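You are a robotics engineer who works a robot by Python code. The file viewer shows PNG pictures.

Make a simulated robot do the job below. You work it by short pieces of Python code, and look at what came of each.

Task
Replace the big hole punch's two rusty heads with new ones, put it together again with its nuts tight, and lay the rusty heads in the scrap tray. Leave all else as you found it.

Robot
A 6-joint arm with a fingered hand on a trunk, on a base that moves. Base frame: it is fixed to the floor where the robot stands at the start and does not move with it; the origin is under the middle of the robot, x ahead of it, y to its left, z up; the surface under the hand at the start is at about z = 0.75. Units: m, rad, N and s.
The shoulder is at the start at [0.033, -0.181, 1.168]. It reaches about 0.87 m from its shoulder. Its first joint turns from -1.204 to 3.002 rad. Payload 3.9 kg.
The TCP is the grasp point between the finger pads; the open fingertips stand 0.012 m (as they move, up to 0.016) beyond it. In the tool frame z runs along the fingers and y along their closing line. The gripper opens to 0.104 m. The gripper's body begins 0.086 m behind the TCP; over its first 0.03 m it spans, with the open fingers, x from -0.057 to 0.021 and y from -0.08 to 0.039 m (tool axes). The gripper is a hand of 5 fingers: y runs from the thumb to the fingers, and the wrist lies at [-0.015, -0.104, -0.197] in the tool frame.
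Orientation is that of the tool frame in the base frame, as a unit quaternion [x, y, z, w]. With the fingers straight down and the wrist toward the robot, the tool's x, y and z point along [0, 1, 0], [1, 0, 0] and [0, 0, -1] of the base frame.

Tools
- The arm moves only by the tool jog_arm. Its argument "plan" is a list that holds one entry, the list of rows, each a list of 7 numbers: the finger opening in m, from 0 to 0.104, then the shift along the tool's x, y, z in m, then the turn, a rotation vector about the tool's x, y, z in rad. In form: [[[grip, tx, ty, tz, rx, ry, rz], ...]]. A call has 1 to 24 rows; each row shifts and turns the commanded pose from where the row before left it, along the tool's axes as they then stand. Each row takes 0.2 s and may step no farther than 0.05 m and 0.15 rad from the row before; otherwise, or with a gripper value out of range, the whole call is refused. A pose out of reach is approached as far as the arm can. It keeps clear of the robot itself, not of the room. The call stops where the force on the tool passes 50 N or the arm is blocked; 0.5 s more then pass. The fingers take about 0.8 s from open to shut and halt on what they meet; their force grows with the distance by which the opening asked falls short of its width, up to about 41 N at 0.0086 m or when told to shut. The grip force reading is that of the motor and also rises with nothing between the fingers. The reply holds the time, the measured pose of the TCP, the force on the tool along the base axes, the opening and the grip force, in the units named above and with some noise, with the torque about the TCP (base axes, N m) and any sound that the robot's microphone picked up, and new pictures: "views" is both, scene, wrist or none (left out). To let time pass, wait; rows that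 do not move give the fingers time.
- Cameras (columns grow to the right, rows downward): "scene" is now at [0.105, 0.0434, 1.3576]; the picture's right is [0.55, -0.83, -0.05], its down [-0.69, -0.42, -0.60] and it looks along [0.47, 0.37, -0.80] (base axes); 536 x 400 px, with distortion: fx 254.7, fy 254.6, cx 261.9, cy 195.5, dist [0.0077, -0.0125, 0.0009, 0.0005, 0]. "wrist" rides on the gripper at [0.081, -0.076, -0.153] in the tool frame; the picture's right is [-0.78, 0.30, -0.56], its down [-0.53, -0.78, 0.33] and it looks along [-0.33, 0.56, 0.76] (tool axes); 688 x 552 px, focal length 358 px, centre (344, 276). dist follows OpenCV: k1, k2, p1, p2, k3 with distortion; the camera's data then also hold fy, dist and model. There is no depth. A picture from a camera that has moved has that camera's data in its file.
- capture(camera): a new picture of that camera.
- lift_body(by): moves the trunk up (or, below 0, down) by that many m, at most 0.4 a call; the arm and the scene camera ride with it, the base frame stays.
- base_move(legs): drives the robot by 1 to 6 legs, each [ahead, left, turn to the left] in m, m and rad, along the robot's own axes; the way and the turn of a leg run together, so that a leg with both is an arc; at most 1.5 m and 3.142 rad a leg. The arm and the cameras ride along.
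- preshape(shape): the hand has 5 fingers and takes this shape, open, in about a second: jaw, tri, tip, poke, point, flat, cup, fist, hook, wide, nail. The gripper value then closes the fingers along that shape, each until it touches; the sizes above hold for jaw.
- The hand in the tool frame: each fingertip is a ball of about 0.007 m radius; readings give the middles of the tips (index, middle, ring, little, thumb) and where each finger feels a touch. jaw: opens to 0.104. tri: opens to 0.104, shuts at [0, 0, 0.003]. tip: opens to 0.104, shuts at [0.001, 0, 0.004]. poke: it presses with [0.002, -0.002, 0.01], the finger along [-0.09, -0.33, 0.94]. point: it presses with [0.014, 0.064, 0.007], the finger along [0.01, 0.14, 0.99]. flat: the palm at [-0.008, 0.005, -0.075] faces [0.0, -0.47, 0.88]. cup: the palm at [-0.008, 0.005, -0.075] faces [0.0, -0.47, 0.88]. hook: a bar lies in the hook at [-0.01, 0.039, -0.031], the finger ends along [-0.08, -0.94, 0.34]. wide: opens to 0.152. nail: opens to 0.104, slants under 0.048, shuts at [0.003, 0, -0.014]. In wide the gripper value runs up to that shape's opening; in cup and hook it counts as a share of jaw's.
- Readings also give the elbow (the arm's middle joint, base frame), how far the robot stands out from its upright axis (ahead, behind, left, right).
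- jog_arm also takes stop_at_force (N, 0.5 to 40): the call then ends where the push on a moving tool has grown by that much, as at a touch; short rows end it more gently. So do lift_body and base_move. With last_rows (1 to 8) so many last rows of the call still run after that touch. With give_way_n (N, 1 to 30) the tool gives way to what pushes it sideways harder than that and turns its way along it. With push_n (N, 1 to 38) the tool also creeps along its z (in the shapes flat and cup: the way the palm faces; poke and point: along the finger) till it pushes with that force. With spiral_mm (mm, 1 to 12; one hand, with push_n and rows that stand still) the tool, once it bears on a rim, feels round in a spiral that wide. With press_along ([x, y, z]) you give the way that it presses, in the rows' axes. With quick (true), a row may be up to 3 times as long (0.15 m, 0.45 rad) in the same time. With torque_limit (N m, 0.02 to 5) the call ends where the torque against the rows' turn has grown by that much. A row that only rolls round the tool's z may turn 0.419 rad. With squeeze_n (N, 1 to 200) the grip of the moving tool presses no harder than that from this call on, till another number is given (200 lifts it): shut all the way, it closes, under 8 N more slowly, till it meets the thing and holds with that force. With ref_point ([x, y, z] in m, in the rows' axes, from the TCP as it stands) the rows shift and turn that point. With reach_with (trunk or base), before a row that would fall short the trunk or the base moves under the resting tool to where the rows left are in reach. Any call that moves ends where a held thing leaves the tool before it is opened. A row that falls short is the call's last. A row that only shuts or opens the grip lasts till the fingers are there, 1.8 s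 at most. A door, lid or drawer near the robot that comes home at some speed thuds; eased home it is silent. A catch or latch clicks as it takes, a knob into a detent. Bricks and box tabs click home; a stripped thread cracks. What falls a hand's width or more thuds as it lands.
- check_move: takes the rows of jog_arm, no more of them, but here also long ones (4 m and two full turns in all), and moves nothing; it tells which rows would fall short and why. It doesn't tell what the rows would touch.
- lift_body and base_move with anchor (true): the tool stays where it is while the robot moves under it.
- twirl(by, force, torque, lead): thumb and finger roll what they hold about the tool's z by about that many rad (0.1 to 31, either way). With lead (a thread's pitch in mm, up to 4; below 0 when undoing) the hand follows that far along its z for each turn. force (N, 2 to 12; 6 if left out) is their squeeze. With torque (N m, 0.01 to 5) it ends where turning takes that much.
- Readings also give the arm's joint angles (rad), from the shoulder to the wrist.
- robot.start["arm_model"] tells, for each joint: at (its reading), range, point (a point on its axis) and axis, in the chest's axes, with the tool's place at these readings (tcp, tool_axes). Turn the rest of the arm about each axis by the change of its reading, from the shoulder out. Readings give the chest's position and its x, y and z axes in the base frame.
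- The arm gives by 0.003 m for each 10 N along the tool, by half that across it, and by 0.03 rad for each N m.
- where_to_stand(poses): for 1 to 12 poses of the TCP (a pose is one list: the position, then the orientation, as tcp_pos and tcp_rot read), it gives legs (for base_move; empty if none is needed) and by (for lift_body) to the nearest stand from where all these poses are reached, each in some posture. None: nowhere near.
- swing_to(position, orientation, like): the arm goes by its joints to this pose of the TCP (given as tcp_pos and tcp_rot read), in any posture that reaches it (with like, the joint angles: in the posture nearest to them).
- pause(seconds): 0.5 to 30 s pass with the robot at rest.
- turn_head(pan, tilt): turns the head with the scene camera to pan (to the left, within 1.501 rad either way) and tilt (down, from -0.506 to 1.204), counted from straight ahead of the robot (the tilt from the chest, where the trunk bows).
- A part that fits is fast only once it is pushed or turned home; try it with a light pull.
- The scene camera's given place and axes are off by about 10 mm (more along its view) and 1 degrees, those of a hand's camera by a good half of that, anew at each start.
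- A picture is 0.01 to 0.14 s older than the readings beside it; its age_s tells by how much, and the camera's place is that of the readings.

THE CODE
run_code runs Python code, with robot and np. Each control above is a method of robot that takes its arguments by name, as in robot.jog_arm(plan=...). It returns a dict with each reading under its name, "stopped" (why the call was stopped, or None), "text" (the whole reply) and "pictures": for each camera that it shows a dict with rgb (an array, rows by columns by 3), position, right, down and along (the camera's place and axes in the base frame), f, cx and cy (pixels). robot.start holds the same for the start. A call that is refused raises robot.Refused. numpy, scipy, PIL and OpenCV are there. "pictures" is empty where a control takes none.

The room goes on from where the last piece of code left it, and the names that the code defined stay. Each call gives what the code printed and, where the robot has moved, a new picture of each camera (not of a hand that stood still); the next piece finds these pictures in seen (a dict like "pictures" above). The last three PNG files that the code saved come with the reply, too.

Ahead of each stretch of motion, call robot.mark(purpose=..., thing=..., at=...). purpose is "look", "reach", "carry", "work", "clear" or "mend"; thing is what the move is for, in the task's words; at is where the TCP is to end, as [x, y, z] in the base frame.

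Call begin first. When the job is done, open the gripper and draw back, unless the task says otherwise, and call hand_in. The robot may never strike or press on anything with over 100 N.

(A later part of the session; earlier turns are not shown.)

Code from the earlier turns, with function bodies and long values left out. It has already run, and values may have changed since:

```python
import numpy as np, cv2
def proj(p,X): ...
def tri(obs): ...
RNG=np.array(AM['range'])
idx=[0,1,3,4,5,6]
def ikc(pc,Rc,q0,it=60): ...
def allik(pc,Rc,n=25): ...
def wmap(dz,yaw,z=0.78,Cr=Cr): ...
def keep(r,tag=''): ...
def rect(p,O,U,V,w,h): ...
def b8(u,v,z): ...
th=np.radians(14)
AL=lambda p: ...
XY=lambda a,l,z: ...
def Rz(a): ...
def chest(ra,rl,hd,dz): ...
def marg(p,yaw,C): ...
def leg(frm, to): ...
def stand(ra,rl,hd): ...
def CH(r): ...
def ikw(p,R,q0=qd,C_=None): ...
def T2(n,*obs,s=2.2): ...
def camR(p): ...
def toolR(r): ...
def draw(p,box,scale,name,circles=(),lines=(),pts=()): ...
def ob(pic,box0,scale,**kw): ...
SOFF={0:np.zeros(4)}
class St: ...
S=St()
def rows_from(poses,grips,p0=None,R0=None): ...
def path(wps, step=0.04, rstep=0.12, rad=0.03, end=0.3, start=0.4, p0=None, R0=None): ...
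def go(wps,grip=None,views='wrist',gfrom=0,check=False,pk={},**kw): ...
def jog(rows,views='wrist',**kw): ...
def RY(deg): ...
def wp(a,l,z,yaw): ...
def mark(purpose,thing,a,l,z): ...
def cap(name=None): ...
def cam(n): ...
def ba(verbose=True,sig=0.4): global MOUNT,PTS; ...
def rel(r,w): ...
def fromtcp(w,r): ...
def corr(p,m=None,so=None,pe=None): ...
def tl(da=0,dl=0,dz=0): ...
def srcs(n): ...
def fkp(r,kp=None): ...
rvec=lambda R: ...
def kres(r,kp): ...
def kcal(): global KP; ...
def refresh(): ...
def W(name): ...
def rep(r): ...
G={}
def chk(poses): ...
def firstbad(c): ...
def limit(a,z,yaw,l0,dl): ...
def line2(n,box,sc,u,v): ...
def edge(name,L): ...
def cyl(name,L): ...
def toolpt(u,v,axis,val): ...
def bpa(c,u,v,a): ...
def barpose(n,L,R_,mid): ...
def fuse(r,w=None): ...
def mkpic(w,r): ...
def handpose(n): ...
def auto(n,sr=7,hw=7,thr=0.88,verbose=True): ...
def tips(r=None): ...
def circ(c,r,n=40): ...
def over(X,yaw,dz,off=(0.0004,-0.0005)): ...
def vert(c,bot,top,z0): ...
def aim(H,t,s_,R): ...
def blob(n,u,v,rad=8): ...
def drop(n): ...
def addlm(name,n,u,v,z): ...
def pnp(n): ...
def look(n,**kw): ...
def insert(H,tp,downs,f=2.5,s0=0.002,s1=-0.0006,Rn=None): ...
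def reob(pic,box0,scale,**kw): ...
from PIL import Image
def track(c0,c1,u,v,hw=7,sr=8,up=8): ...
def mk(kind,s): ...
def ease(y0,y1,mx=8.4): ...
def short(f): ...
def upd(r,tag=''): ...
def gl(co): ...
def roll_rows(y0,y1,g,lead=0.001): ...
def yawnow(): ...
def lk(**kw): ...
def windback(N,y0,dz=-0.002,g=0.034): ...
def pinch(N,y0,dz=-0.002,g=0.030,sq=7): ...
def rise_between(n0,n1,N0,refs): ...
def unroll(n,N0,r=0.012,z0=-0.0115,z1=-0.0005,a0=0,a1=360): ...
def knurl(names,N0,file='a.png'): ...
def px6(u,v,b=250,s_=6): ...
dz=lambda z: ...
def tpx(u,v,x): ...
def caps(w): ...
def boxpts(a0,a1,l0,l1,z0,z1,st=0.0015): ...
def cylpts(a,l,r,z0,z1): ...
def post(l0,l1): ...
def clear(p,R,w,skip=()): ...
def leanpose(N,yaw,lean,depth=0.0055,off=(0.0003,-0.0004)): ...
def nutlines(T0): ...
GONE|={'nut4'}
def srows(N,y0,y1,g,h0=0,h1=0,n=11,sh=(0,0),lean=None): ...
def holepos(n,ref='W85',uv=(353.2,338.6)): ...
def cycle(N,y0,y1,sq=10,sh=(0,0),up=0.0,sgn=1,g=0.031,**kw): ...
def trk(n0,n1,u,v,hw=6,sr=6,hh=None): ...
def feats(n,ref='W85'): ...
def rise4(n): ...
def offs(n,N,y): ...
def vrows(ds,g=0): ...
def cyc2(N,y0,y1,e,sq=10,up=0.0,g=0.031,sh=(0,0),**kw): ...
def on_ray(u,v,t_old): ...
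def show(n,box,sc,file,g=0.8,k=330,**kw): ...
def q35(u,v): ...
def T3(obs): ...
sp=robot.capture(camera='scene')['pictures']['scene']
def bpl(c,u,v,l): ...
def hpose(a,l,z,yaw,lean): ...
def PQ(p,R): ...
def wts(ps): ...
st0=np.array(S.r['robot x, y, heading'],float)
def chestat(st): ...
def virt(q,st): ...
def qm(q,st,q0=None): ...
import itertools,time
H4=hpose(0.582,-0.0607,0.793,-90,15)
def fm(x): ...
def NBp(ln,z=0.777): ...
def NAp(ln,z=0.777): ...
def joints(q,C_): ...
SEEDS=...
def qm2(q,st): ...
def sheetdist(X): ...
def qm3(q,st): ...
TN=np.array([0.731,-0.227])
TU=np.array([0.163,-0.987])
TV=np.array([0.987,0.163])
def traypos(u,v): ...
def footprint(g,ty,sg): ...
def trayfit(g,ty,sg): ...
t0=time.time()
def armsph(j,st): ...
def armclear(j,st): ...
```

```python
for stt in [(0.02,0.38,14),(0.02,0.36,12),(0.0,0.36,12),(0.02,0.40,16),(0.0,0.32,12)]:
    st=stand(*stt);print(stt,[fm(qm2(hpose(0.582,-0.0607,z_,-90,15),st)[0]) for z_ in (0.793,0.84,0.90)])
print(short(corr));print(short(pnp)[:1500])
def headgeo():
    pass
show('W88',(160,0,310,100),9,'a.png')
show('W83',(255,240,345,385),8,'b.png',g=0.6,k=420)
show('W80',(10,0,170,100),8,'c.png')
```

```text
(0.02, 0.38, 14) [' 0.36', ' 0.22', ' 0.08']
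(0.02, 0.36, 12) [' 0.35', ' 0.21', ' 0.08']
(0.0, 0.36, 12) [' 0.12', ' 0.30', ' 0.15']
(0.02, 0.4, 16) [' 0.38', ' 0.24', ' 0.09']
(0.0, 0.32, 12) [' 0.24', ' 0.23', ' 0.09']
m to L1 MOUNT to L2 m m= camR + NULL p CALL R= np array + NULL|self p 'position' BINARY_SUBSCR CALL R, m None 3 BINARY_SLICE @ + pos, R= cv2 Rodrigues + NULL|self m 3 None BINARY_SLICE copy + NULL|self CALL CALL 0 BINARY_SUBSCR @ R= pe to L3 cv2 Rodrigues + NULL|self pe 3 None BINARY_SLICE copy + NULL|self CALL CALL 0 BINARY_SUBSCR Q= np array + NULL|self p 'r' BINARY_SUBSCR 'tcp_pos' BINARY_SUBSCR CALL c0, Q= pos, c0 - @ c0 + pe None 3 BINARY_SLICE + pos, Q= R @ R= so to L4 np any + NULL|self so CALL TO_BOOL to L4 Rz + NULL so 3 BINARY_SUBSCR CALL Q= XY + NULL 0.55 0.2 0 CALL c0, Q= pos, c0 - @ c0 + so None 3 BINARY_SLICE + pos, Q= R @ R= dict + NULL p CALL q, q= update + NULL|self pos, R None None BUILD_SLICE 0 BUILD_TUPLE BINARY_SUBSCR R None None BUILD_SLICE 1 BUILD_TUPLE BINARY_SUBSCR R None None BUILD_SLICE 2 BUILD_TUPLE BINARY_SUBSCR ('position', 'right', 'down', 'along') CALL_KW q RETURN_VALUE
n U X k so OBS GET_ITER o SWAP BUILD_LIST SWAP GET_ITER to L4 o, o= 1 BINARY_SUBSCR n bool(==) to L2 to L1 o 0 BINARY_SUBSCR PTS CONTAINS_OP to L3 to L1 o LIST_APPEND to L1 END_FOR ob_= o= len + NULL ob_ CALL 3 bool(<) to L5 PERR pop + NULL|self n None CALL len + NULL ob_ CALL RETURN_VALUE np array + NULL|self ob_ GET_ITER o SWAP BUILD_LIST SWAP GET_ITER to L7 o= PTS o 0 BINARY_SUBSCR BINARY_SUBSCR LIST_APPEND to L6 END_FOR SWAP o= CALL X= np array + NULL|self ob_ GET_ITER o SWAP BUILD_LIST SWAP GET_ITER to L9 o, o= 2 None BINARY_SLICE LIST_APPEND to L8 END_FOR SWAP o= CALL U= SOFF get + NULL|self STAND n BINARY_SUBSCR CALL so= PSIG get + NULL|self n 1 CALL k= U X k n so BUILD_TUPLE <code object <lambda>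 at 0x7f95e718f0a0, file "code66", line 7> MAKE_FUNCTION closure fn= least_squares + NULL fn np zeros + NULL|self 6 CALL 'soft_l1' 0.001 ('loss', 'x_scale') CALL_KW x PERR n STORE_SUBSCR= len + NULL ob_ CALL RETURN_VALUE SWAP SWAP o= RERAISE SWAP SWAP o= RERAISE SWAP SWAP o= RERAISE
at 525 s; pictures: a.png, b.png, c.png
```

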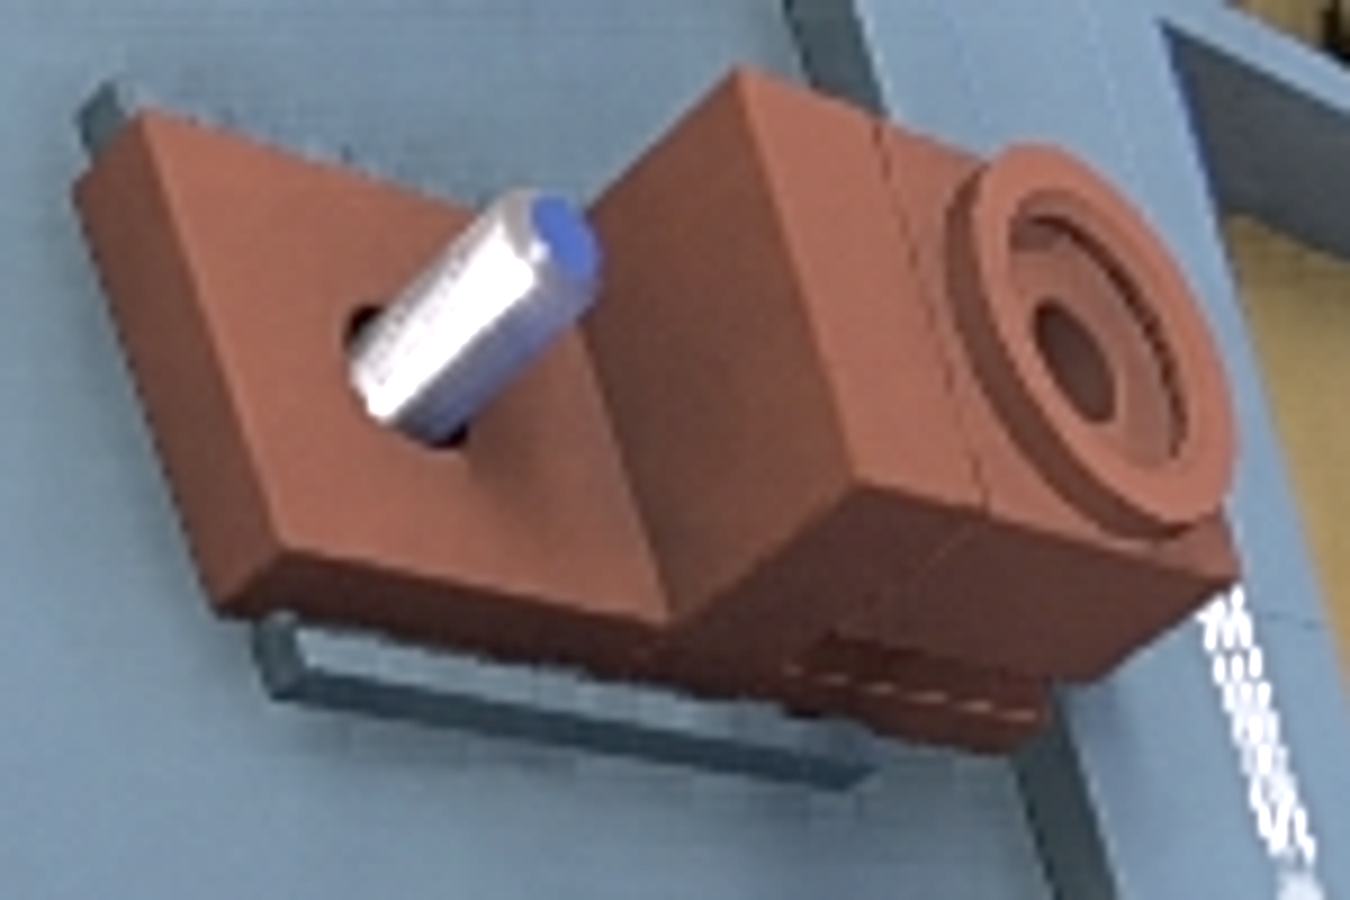

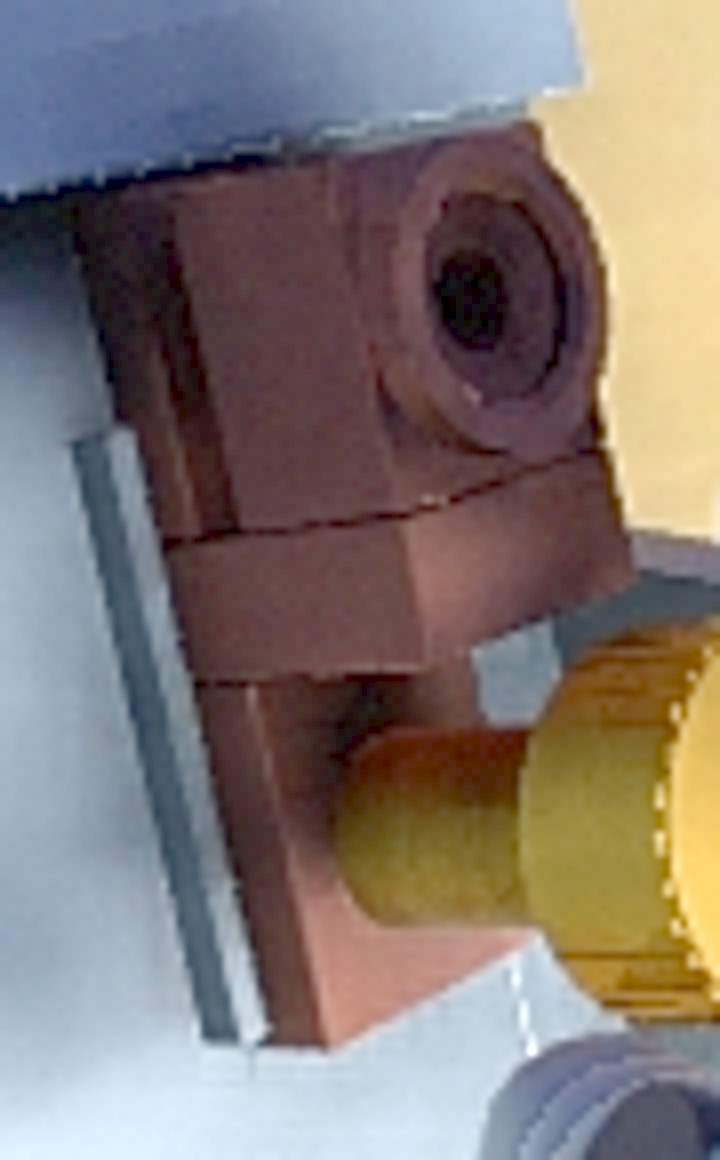

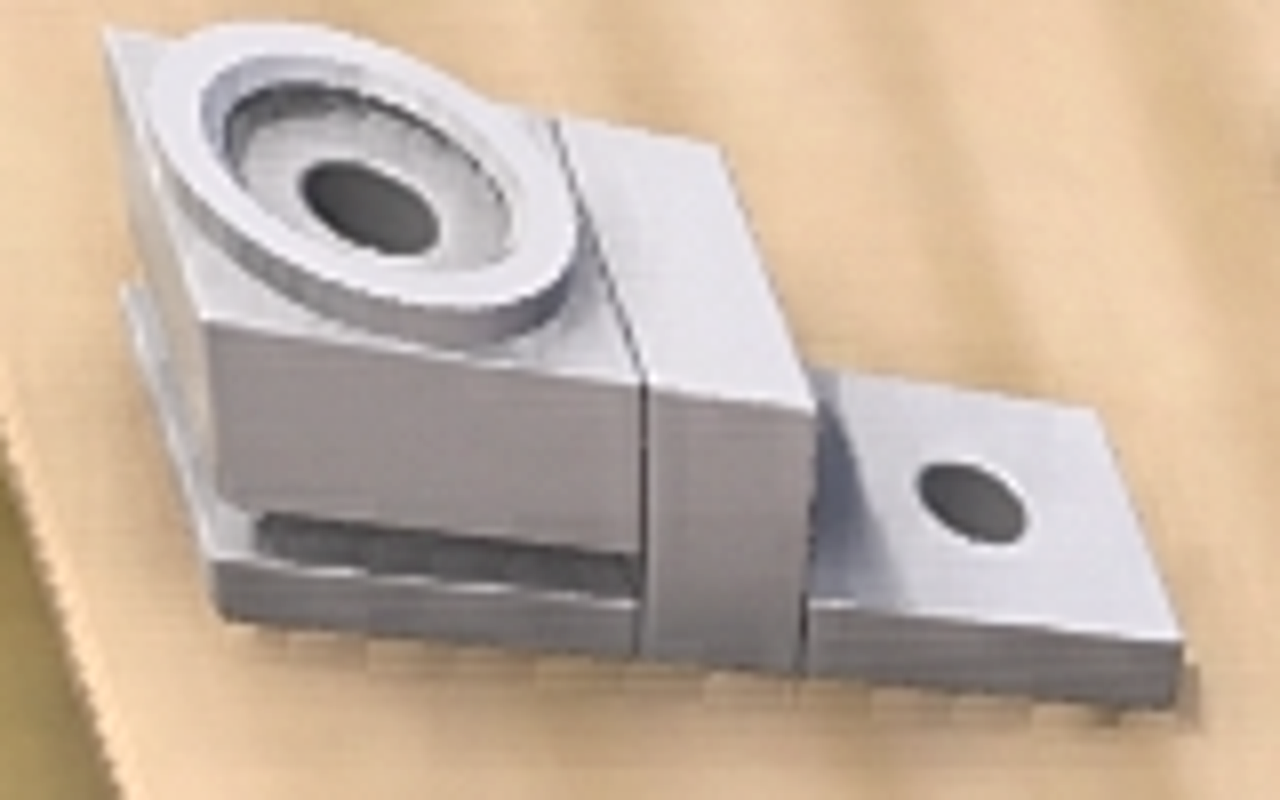

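```python
GONE|={'peg8'}
a_,l_,z_=AL(S.p)
mark('clear','brass thumb nut of rusty head 4',0.565,0.30,0.885)
r=jog([[0.036,0,0,0,0,0,0]],views='none')
mark('reach','rusty head 4',0.582,-0.0607,0.796)
ws=[(S.p+dz(0.035),S.R),hpose(0.562,0.30,0.88,20,15),hpose(0.565,0.20,0.88,-25,15)]
r=go(ws,grip=0.038,pk=dict(step=0.04,rstep=0.14,rad=0.03),views='none')
def drive(stt,**kw):
    cur=S.r['robot x, y, heading'];to=stand(*stt);lg=leg(cur,to);print('leg',np.round(lg,3))
    r=upd(robot.base_move(legs=[lg],**kw));rep(r);st=r['robot x, y, heading']
    print('stand',np.round(AL(np.r_[st[:2],0])[:2],4),round(np.degrees(st[2]-th),2));return r
r=drive((0.012,0.37,13))
S.st=1;SOFF[1]=np.zeros(4)
c=lk(sr=12)
draw(c,(0,0,688,552),2,'a.png',pts=[v for k,v in PTS.items() if k not in GONE])
```

```text
t 526.3 stop None | al [0.5551 0.3553 0.789 ] d [-1.   0.3  0.1] yaw 48.3 tilt [ 0.264 -0.228] F [-0.5  0.2 -0.2] T [-0.01  0.01  0.  ] w 0.0366 gf 0.0 q [0.222, 0.054, 0.0, 1.751, 0.188, -1.211, -0.738]
   > mean force: [-0.03, -0.31, 0.5]
t 529.4 stop None | al [0.5642 0.2003 0.8827] d [ 1.   0.6 -0.2] yaw -25.3 tilt [-0.116 -0.224] F [ 0.  -0.3  0.1] T [ 0.04 -0.04  0.  ] w 0.0384 gf 0.0 q [0.435, 0.206, 0.0, 1.646, -0.347, -1.616, 0.438]
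leg [-0.002 -0.115  0.015]
t 531.4 stop None | al [0.5937 0.0993 0.8823] d [-1.8 -1.2  0.7] yaw -24.3 tilt [-0.108 -0.234] F [-0.1 -0.2 -0.1] T [0.01 0.02 0.01] w 0.0384 gf 0.0 q [0.431, 0.202, 0.0, 1.649, -0.358, -1.611, 0.435]
stand [0.0101 0.369 ] 13.1
  look W107 7 pts; perr [-0.6 -1.1 -0.3] [-0.8  0.3  1.2] hand [0.5925 0.0974 0.8827] tilt [-0.1077 -0.2349] yaw -24.23
at 531 s; pictures: scene, wrist, a.png
```

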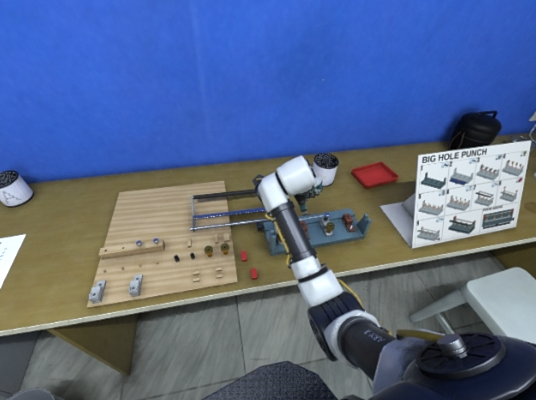

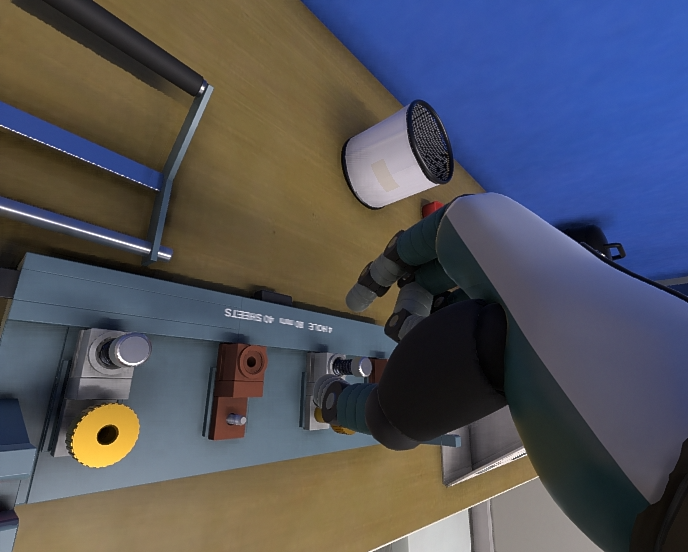

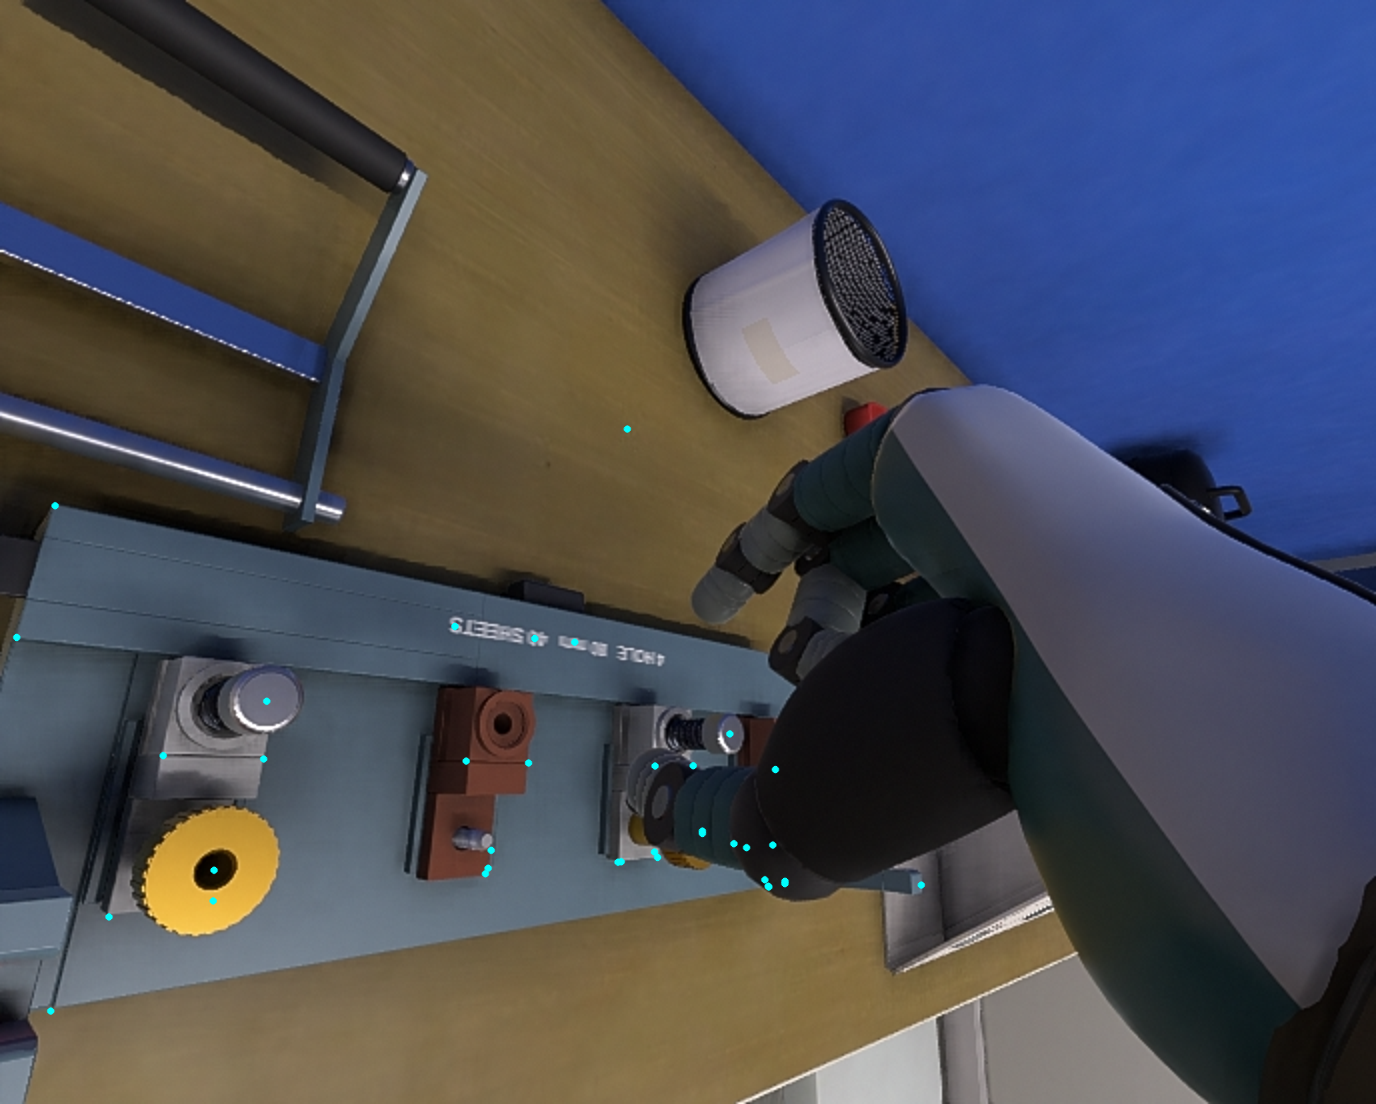

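```python
KS_=[k for k in PTS if k.startswith('k_')];GONE|=set(KS_)
hv=hpose(0.582,-0.0607,0.822,-90,15)
ws=[hpose(0.585,-0.045,0.868,-86,15),hv]
ps=path(ws,step=0.035,rstep=0.135,rad=0.03)
print(firstbad(chk(ps+[H4])),min(clear(*q,0.037) for q in ps))
r=go(ws,grip=0.036,pk=dict(step=0.035,rstep=0.135,rad=0.03))
c=lk()
def headlines(hole,ang,z0):
    # hole: (a,l) of the tab hole; ang: direction from the hole to the block (deg); z0: underside
    d=np.array([np.cos(np.radians(ang)),np.sin(np.radians(ang))]);n=np.array([-d[1],d[0]])
    P=lambda s_,t,z: XY(*(np.array(hole)+s_*d+t*n),z0+z)
    L=[]
    for t in(-0.011,0.011): L.append(np.array([P(-0.012,t,0),P(-0.012,t,0.007),P(0.0145,t,0.007),P(0.0145,t,0.025),P(0.0475,t,0.025),P(0.0475,t,0),P(-0.012,t,0)]))
    for s_,z in [(-0.012,0.007),(0.0145,0.025),(0.0235,0.025),(0.0475,0.025)]: L.append(np.array([P(s_,-0.011,z),P(s_,0.011,z)]))
    L+=[circ(P(0,0,0.007),0.0037),circ(P(0.0355,0,0.028),0.0105)]
    return L
x_=draw(c,(220,250,420,430),6,None,lines=headlines((0.548,-0.0607),0,0.775))
Image.fromarray(np.clip((x_/255.)**0.7*350,0,255).astype(np.uint8)).save('a.png')
```

```text
None (np.float64(16.5), 'blk4', 'I')
t 534.2 stop None | al [ 0.5818 -0.0618  0.8251] d [ 0.9  2.5 -0.6] yaw -89.9 tilt [-0.258  0.003] F [-0.5  0.8 -0.1] T [0.   0.02 0.02] w 0.0347 gf 0.1 q [0.744, 0.41, 0.0, 0.817, -0.36, -1.74, 1.379]
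auto W108 nothing
  look W108 0 pts; perr [0. 0. 0.] [0. 0. 0.] hand [ 0.5826 -0.0609  0.825 ] tilt [-0.2577  0.0017] yaw -89.89
at 534 s; pictures: scene, wrist, a.png
```

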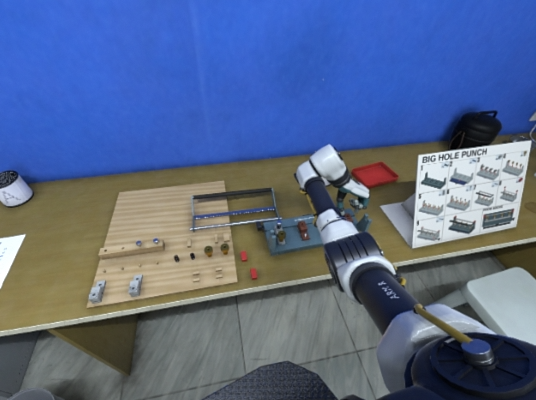

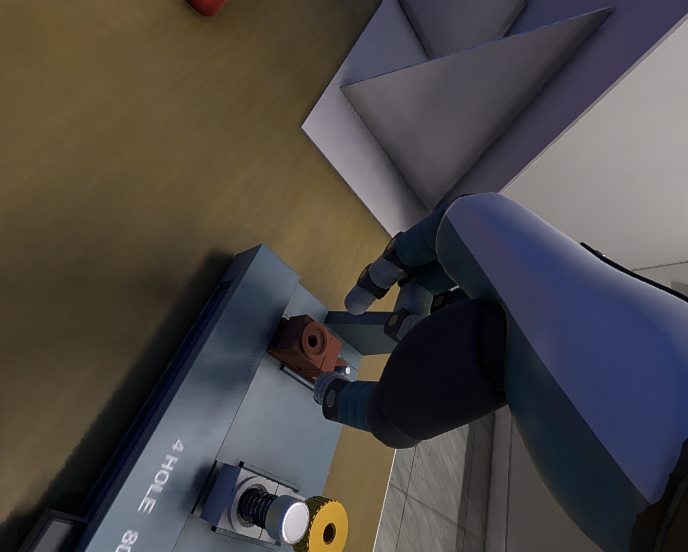

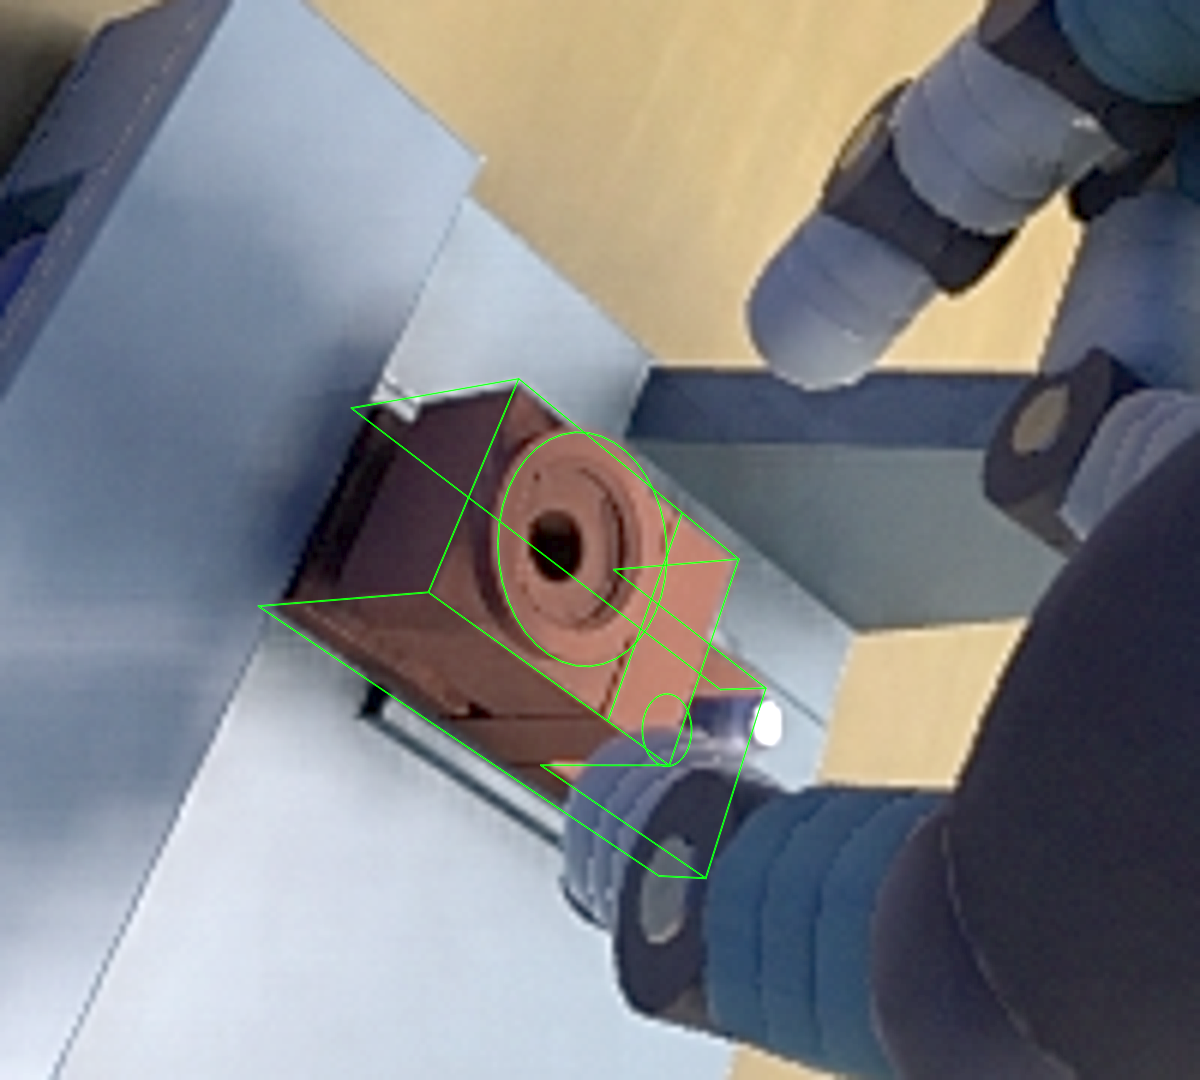

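```python
tg=hpose(0.5812,-0.0605,0.7935,-90,15)
ps=[(tg[0]+dz(0.02),tg[1]),(tg[0]+dz(0.010),tg[1]),(tg[0]+dz(0.003),tg[1]),tg]
r=jog(rows_from(ps,[0.035]*4),views='wrist',stop_at_force=3)
if not r['stopped']:
    r=jog([[0,0,0,0,0,0,0]],views='wrist',squeeze_n=20);print(r['fingertips'])
c=lk()
def over_draw(c,box,sc,file,**kw):
    x_=draw(c,box,sc,None,**kw);Image.fromarray(np.clip((x_/255.)**0.7*350,0,255).astype(np.uint8)).save(file)
over_draw(c,(220,250,420,430),6,'a.png',lines=headlines((0.548,-0.0607),0,0.775))
```

```text
t 535.9 stop None | al [ 0.5809 -0.062   0.7948] d [1.3 2.9 1.5] yaw -90.3 tilt [-0.26   0.006] F [ 0.   0.9 -0.9] T [ 0.01 -0.   -0.03] w 0.0347 gf 0.1 q [0.757, 0.393, 0.0, 0.7, -0.368, -1.651, 1.429]
t 537.4 stop None | al [ 0.5807 -0.063   0.7956] d [1.2 4.1 0.6] yaw -90.4 tilt [-0.26   0.003] F [ 0.3 -1.8  0.9] T [-0.01  0.01 -0.02] w 0.0177 gf 19.7 q [0.756, 0.394, 0.0, 0.703, -0.37, -1.653, 1.429]
   > mean force: [0.03, -0.6, 0.12]
   > touch: [[0.0006, 0.0107, 0.004], -, -, -, [0.0, -0.0103, 0.0024]]
[[0.0007, 0.014, 0.004], [-0.0082, -0.0029, -0.0513], [-0.0253, -0.0068, -0.0603], [-0.0353, -0.0078, -0.0661], [0.0007, -0.0162, 0.002]]
auto W109 nothing
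  look W109 0 pts; perr [0. 0. 0.] [0. 0. 0.] hand [ 0.5816 -0.0614  0.796 ] tilt [-0.2598  0.0023] yaw -90.33
at 537 s; pictures: scene, wrist, a.png
```

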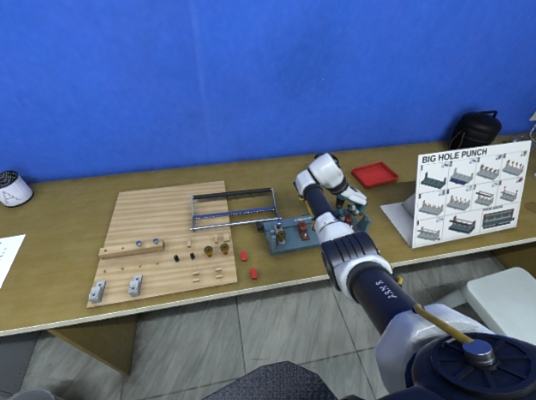

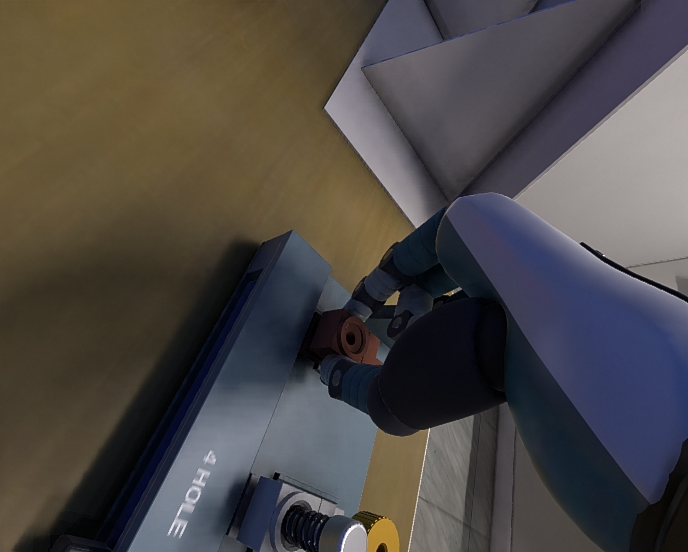

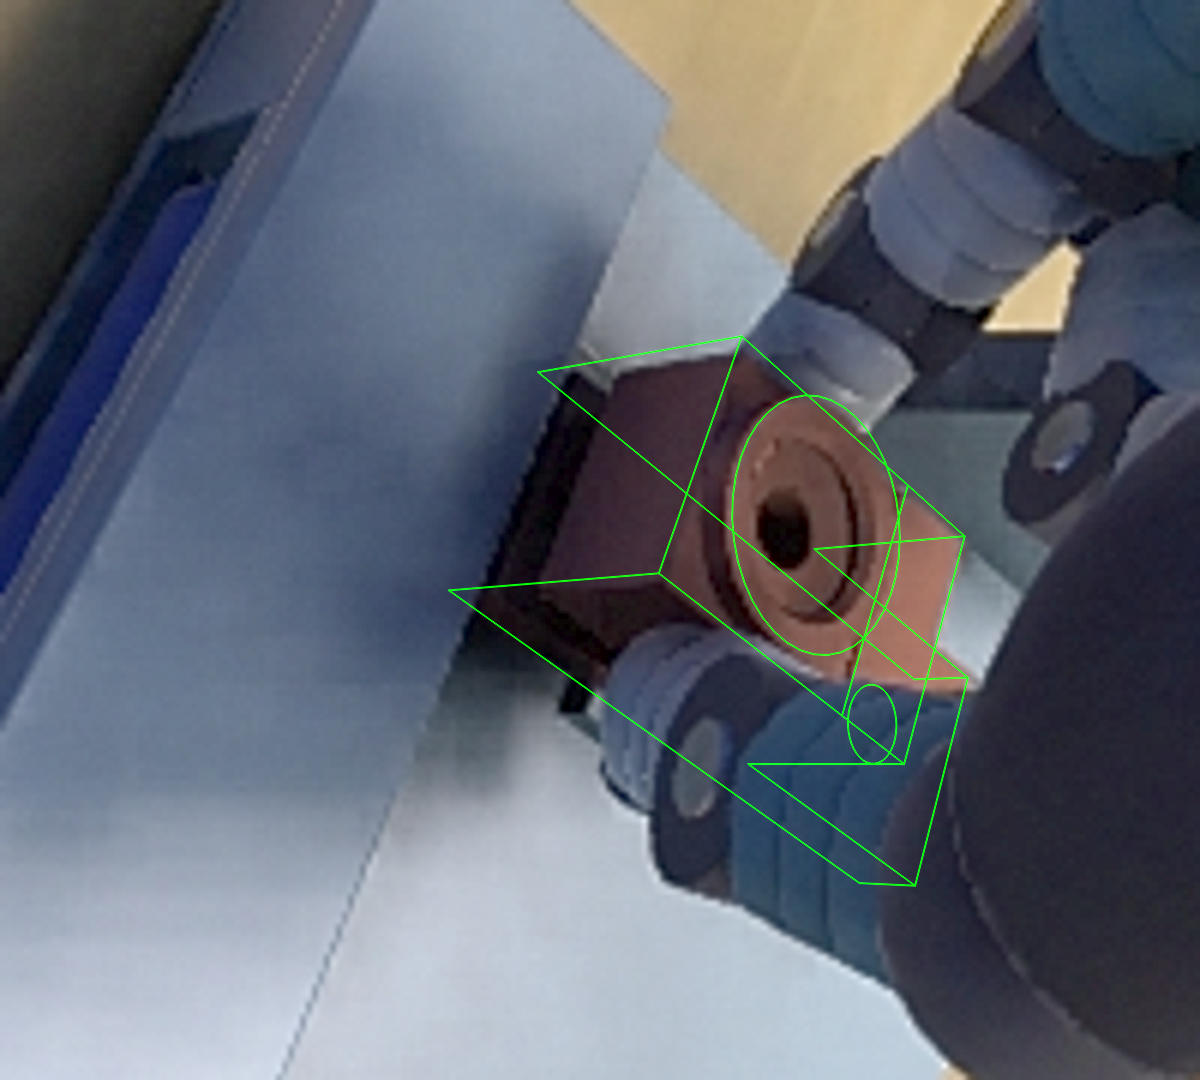

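```python
G['head4']=handpose('W109')
GONE|={'tab4L','tab4R','seam4a','seam4b','bore4'}
mark('carry','rusty head 4',0.796,-0.251,0.773)
r=jog(vrows([0.002,0.003,0.004,0.005,0.005,0.005,0.005,0.004]),views='wrist',stop_at_force=7)
c=lk();print(r['fingertips'])
h_=S.p[2]-G['head4'][0][2]
over_draw(c,(220,250,420,430),6,'a.png',lines=headlines((0.548,-0.0607),0,0.775+h_))
print(robot.pause(seconds=0.5)['mean force'] if False else '')
```

```text
t 539.4 stop None | al [ 0.5813 -0.0623  0.828 ] d [0.8 1.8 0.9] yaw -90.3 tilt [-0.257  0.004] F [-0.2  0.5 -1.8] T [ 0.01 -0.    0.02] w 0.0173 gf 19.6 q [0.745, 0.412, 0.0, 0.824, -0.36, -1.751, 1.381]
   > touch: [[0.0009, 0.0105, 0.0042], -, -, -, [-0.0004, -0.0107, 0.0014]]
auto W110 nothing
  look W110 0 pts; perr [0. 0. 0.] [0. 0. 0.] hand [ 0.5821 -0.0615  0.8287] tilt [-0.2587  0.0031] yaw -90.33
[[0.0007, 0.014, 0.004], [-0.0087, -0.0012, -0.0594], [-0.0251, -0.0052, -0.0651], [-0.0369, -0.0052, -0.0699], [0.0007, -0.0162, 0.002]]
at 539 s; pictures: scene, wrist, a.png
```

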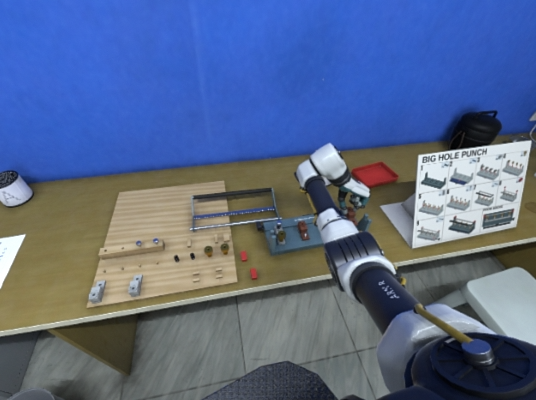

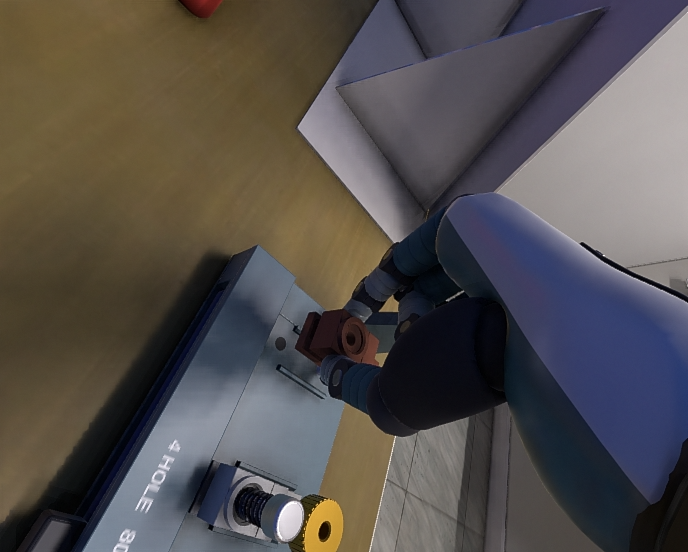

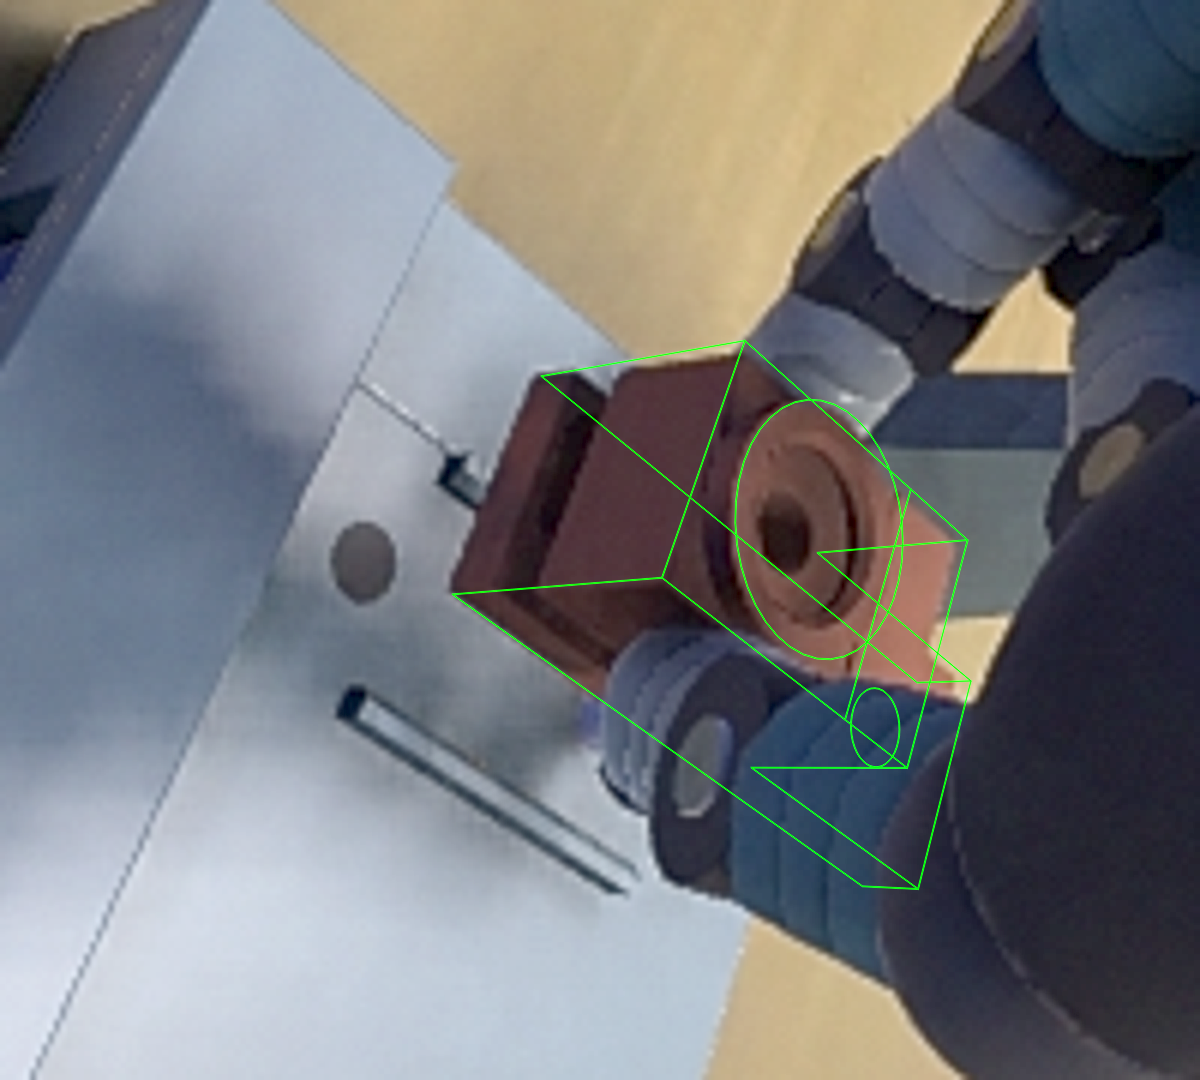

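```python
def arcstands(cur,lg,n=8):
    o=[]
    for t in np.linspace(0,1,n):
        w=lg[2]*t;V=np.eye(2)*t if abs(w)<1e-6 else np.array([[np.sin(w),-(1-np.cos(w))],[1-np.cos(w),np.sin(w)]])/lg[2]
        o.append(np.r_[np.array(cur[:2])+Rz(cur[2])[:2,:2]@V@lg[:2],cur[2]+w])
    return o
cur=S.r['robot x, y, heading'];ST_=stand(0.12,0.16,28);lg=leg(cur,ST_)
pre=hpose(0.60,-0.085,0.90,-72,15)
m,j=qm3(pre,cur);print(m,j)
for st in arcstands(cur,lg):
    P_,A_,tc=joints(j,chestat(st));print(np.round(AL(np.r_[st[:2],0])[:2],3),np.round(AL(tc),3),'elbow',np.round(AL(P_[3]),3),fm(armclear(j,st)*100))
ws=[(S.p+dz(0.04),S.R),pre]
ps=path(ws,step=0.03,rad=0.03);print(firstbad(chk(ps)),min(clear(*q,0.022) for q in ps))
print([fm(armclear(qm3(q,cur)[1],cur)*100) for q in ps])
```

```text
0.2852104476610102 [ 0.7323  0.4993  0.      1.0315 -0.3116 -1.7219  1.0176]
[0.01  0.369] [ 0.601 -0.085  0.903] elbow [0.31  0.091 1.025] 20.34
[0.022 0.338] [ 0.63  -0.094  0.903] elbow [0.333 0.071 1.025] 19.50
[0.036 0.307] [ 0.659 -0.102  0.903] elbow [0.356 0.052 1.025] 19.00
[0.051 0.276] [ 0.688 -0.109  0.903] elbow [0.38  0.033 1.025] 18.87
[0.066 0.246] [ 0.718 -0.115  0.903] elbow [0.404 0.016 1.025] 19.11
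[0.083 0.217] [ 0.747 -0.12   0.903] elbow [ 0.429 -0.001  1.025] 19.18
[0.101 0.188] [ 0.777 -0.124  0.903] elbow [ 0.455 -0.017  1.025] 17.55
[0.12 0.16] [ 0.807 -0.127  0.903] elbow [ 0.482 -0.031  1.025] 16.18
None (np.float64(25.8), 'postR', 'I')
['21.26', '21.21', '21.09', '20.75', '20.49', '20.34']
at 539 s; pictures: scene, wrist
```

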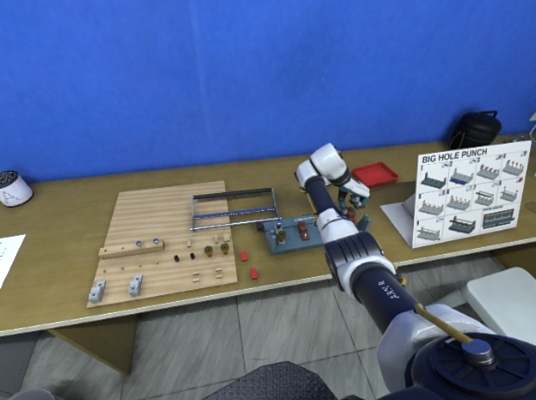

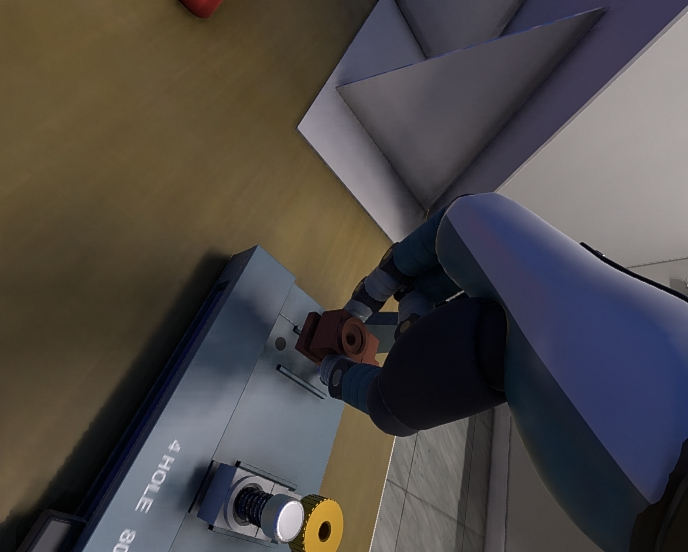

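```python
for n_,f_ in [('W107','a.png'),('W61','b.png')]:
    c=cam(n_);u,v=proj(c,XY(0.80,-0.07,0.80))[0]
    draw(c,(int(u)-100,max(0,int(v)-90),int(u)+100,int(v)+90),4,f_,lines=[circ(XY(0.80,-0.07,0.75),0.045),circ(XY(0.80,-0.07,0.85),0.045)])
o=tri([(cam('W107'),431.0,141.5),(cam('W61'),513.5,95.5)]);print(AL(o[0]),o[1])
```

```text
[ 0.8356 -0.0832  0.841 ] [array([-0.2, -0. ]), array([ 0.2, -0. ])]
at 539 s; pictures: a.png, b.png
```

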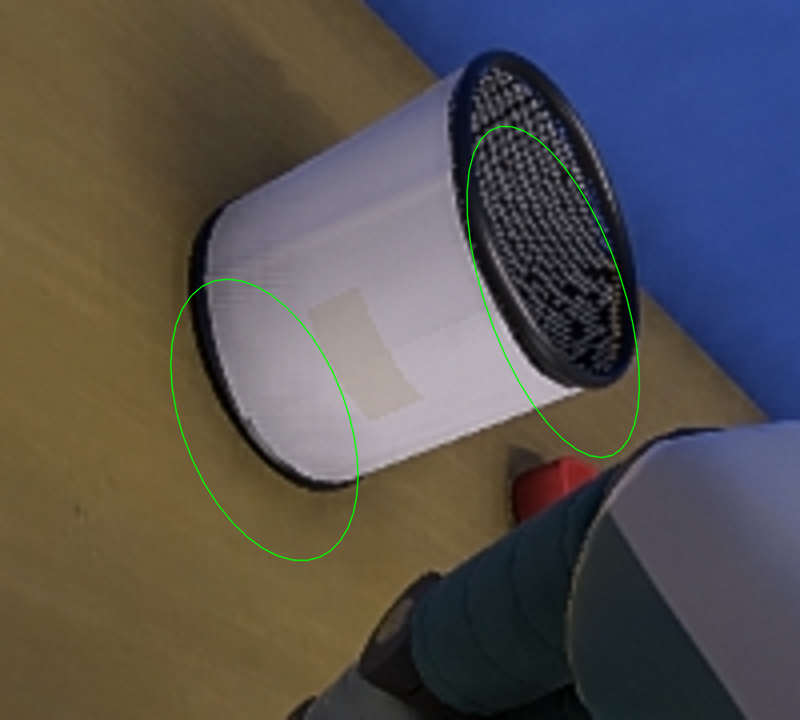

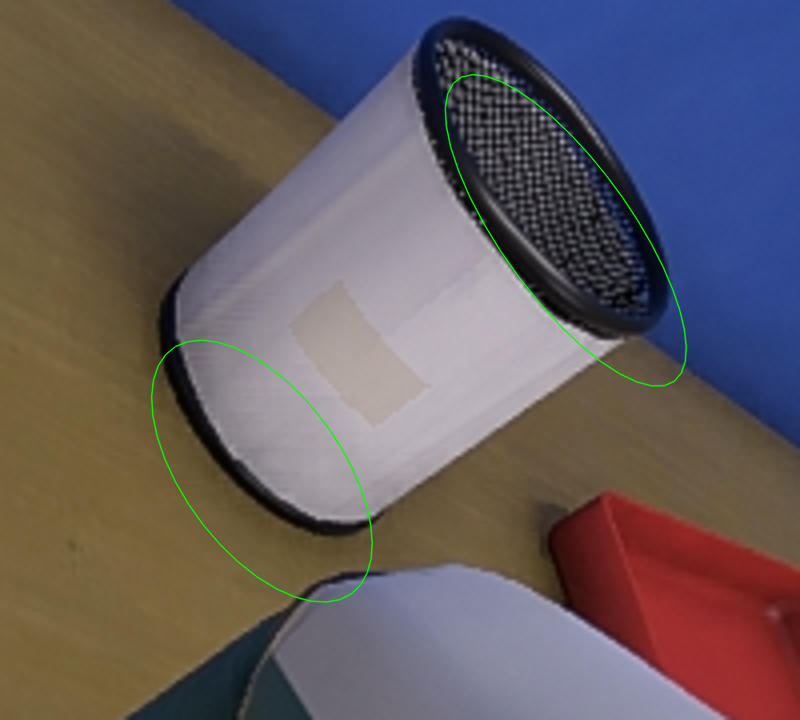

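```python
mark('carry','rusty head 4',0.796,-0.251,0.773)
r=go(ws,pk=dict(step=0.03,rad=0.03),views='none')
r=drive((0.12,0.16,28))
S.st=2;SOFF[2]=np.zeros(4)
c=lk()
TR_=np.array([XY(*q,0.7735) for q in [(0.731,-0.227),(0.757,-0.384),(0.863,-0.368),(0.840,-0.215),(0.731,-0.227)]])
draw(c,(0,0,688,552),2,'a.png',lines=[TR_,circ(XY(0.836,-0.083,0.843),0.047)])
```

```text
t 541.0 stop None | al [ 0.599  -0.085   0.9023] d [1.7 1.5 2.1] yaw -72.0 tilt [-0.249 -0.08 ] F [ 0.6 -0.7 -0.8] T [ 0.05 -0.02  0.  ] w 0.0173 gf 19.9 q [0.714, 0.497, 0.0, 1.082, -0.316, -1.756, 1.014]
   > touch: [[0.0011, 0.0109, 0.0042], -, -, -, [-0.0009, -0.0112, 0.0019]]
leg [ 0.03  -0.235  0.26 ]
t 543.0 stop None | al [ 0.8051 -0.1222  0.9062] d [-0.5  0.9 -0.4] yaw -57.0 tilt [-0.218 -0.144] F [ 0.7 -0.2 -1.4] T [-0.02  0.01 -0.02] w 0.0173 gf 20.4 q [0.712, 0.496, 0.0, 1.091, -0.318, -1.763, 1.014]
   > touch: [[0.0011, 0.0101, 0.0037], -, -, -, [0.0003, -0.0115, 0.0021]]
stand [0.1222 0.1596] 27.88
auto W111 nothing
  look W111 0 pts; perr [0. 0. 0.] [0. 0. 0.] hand [ 0.8048 -0.1224  0.906 ] tilt [-0.218  -0.1453] yaw -57.08
at 543 s; pictures: scene, wrist, a.png
```

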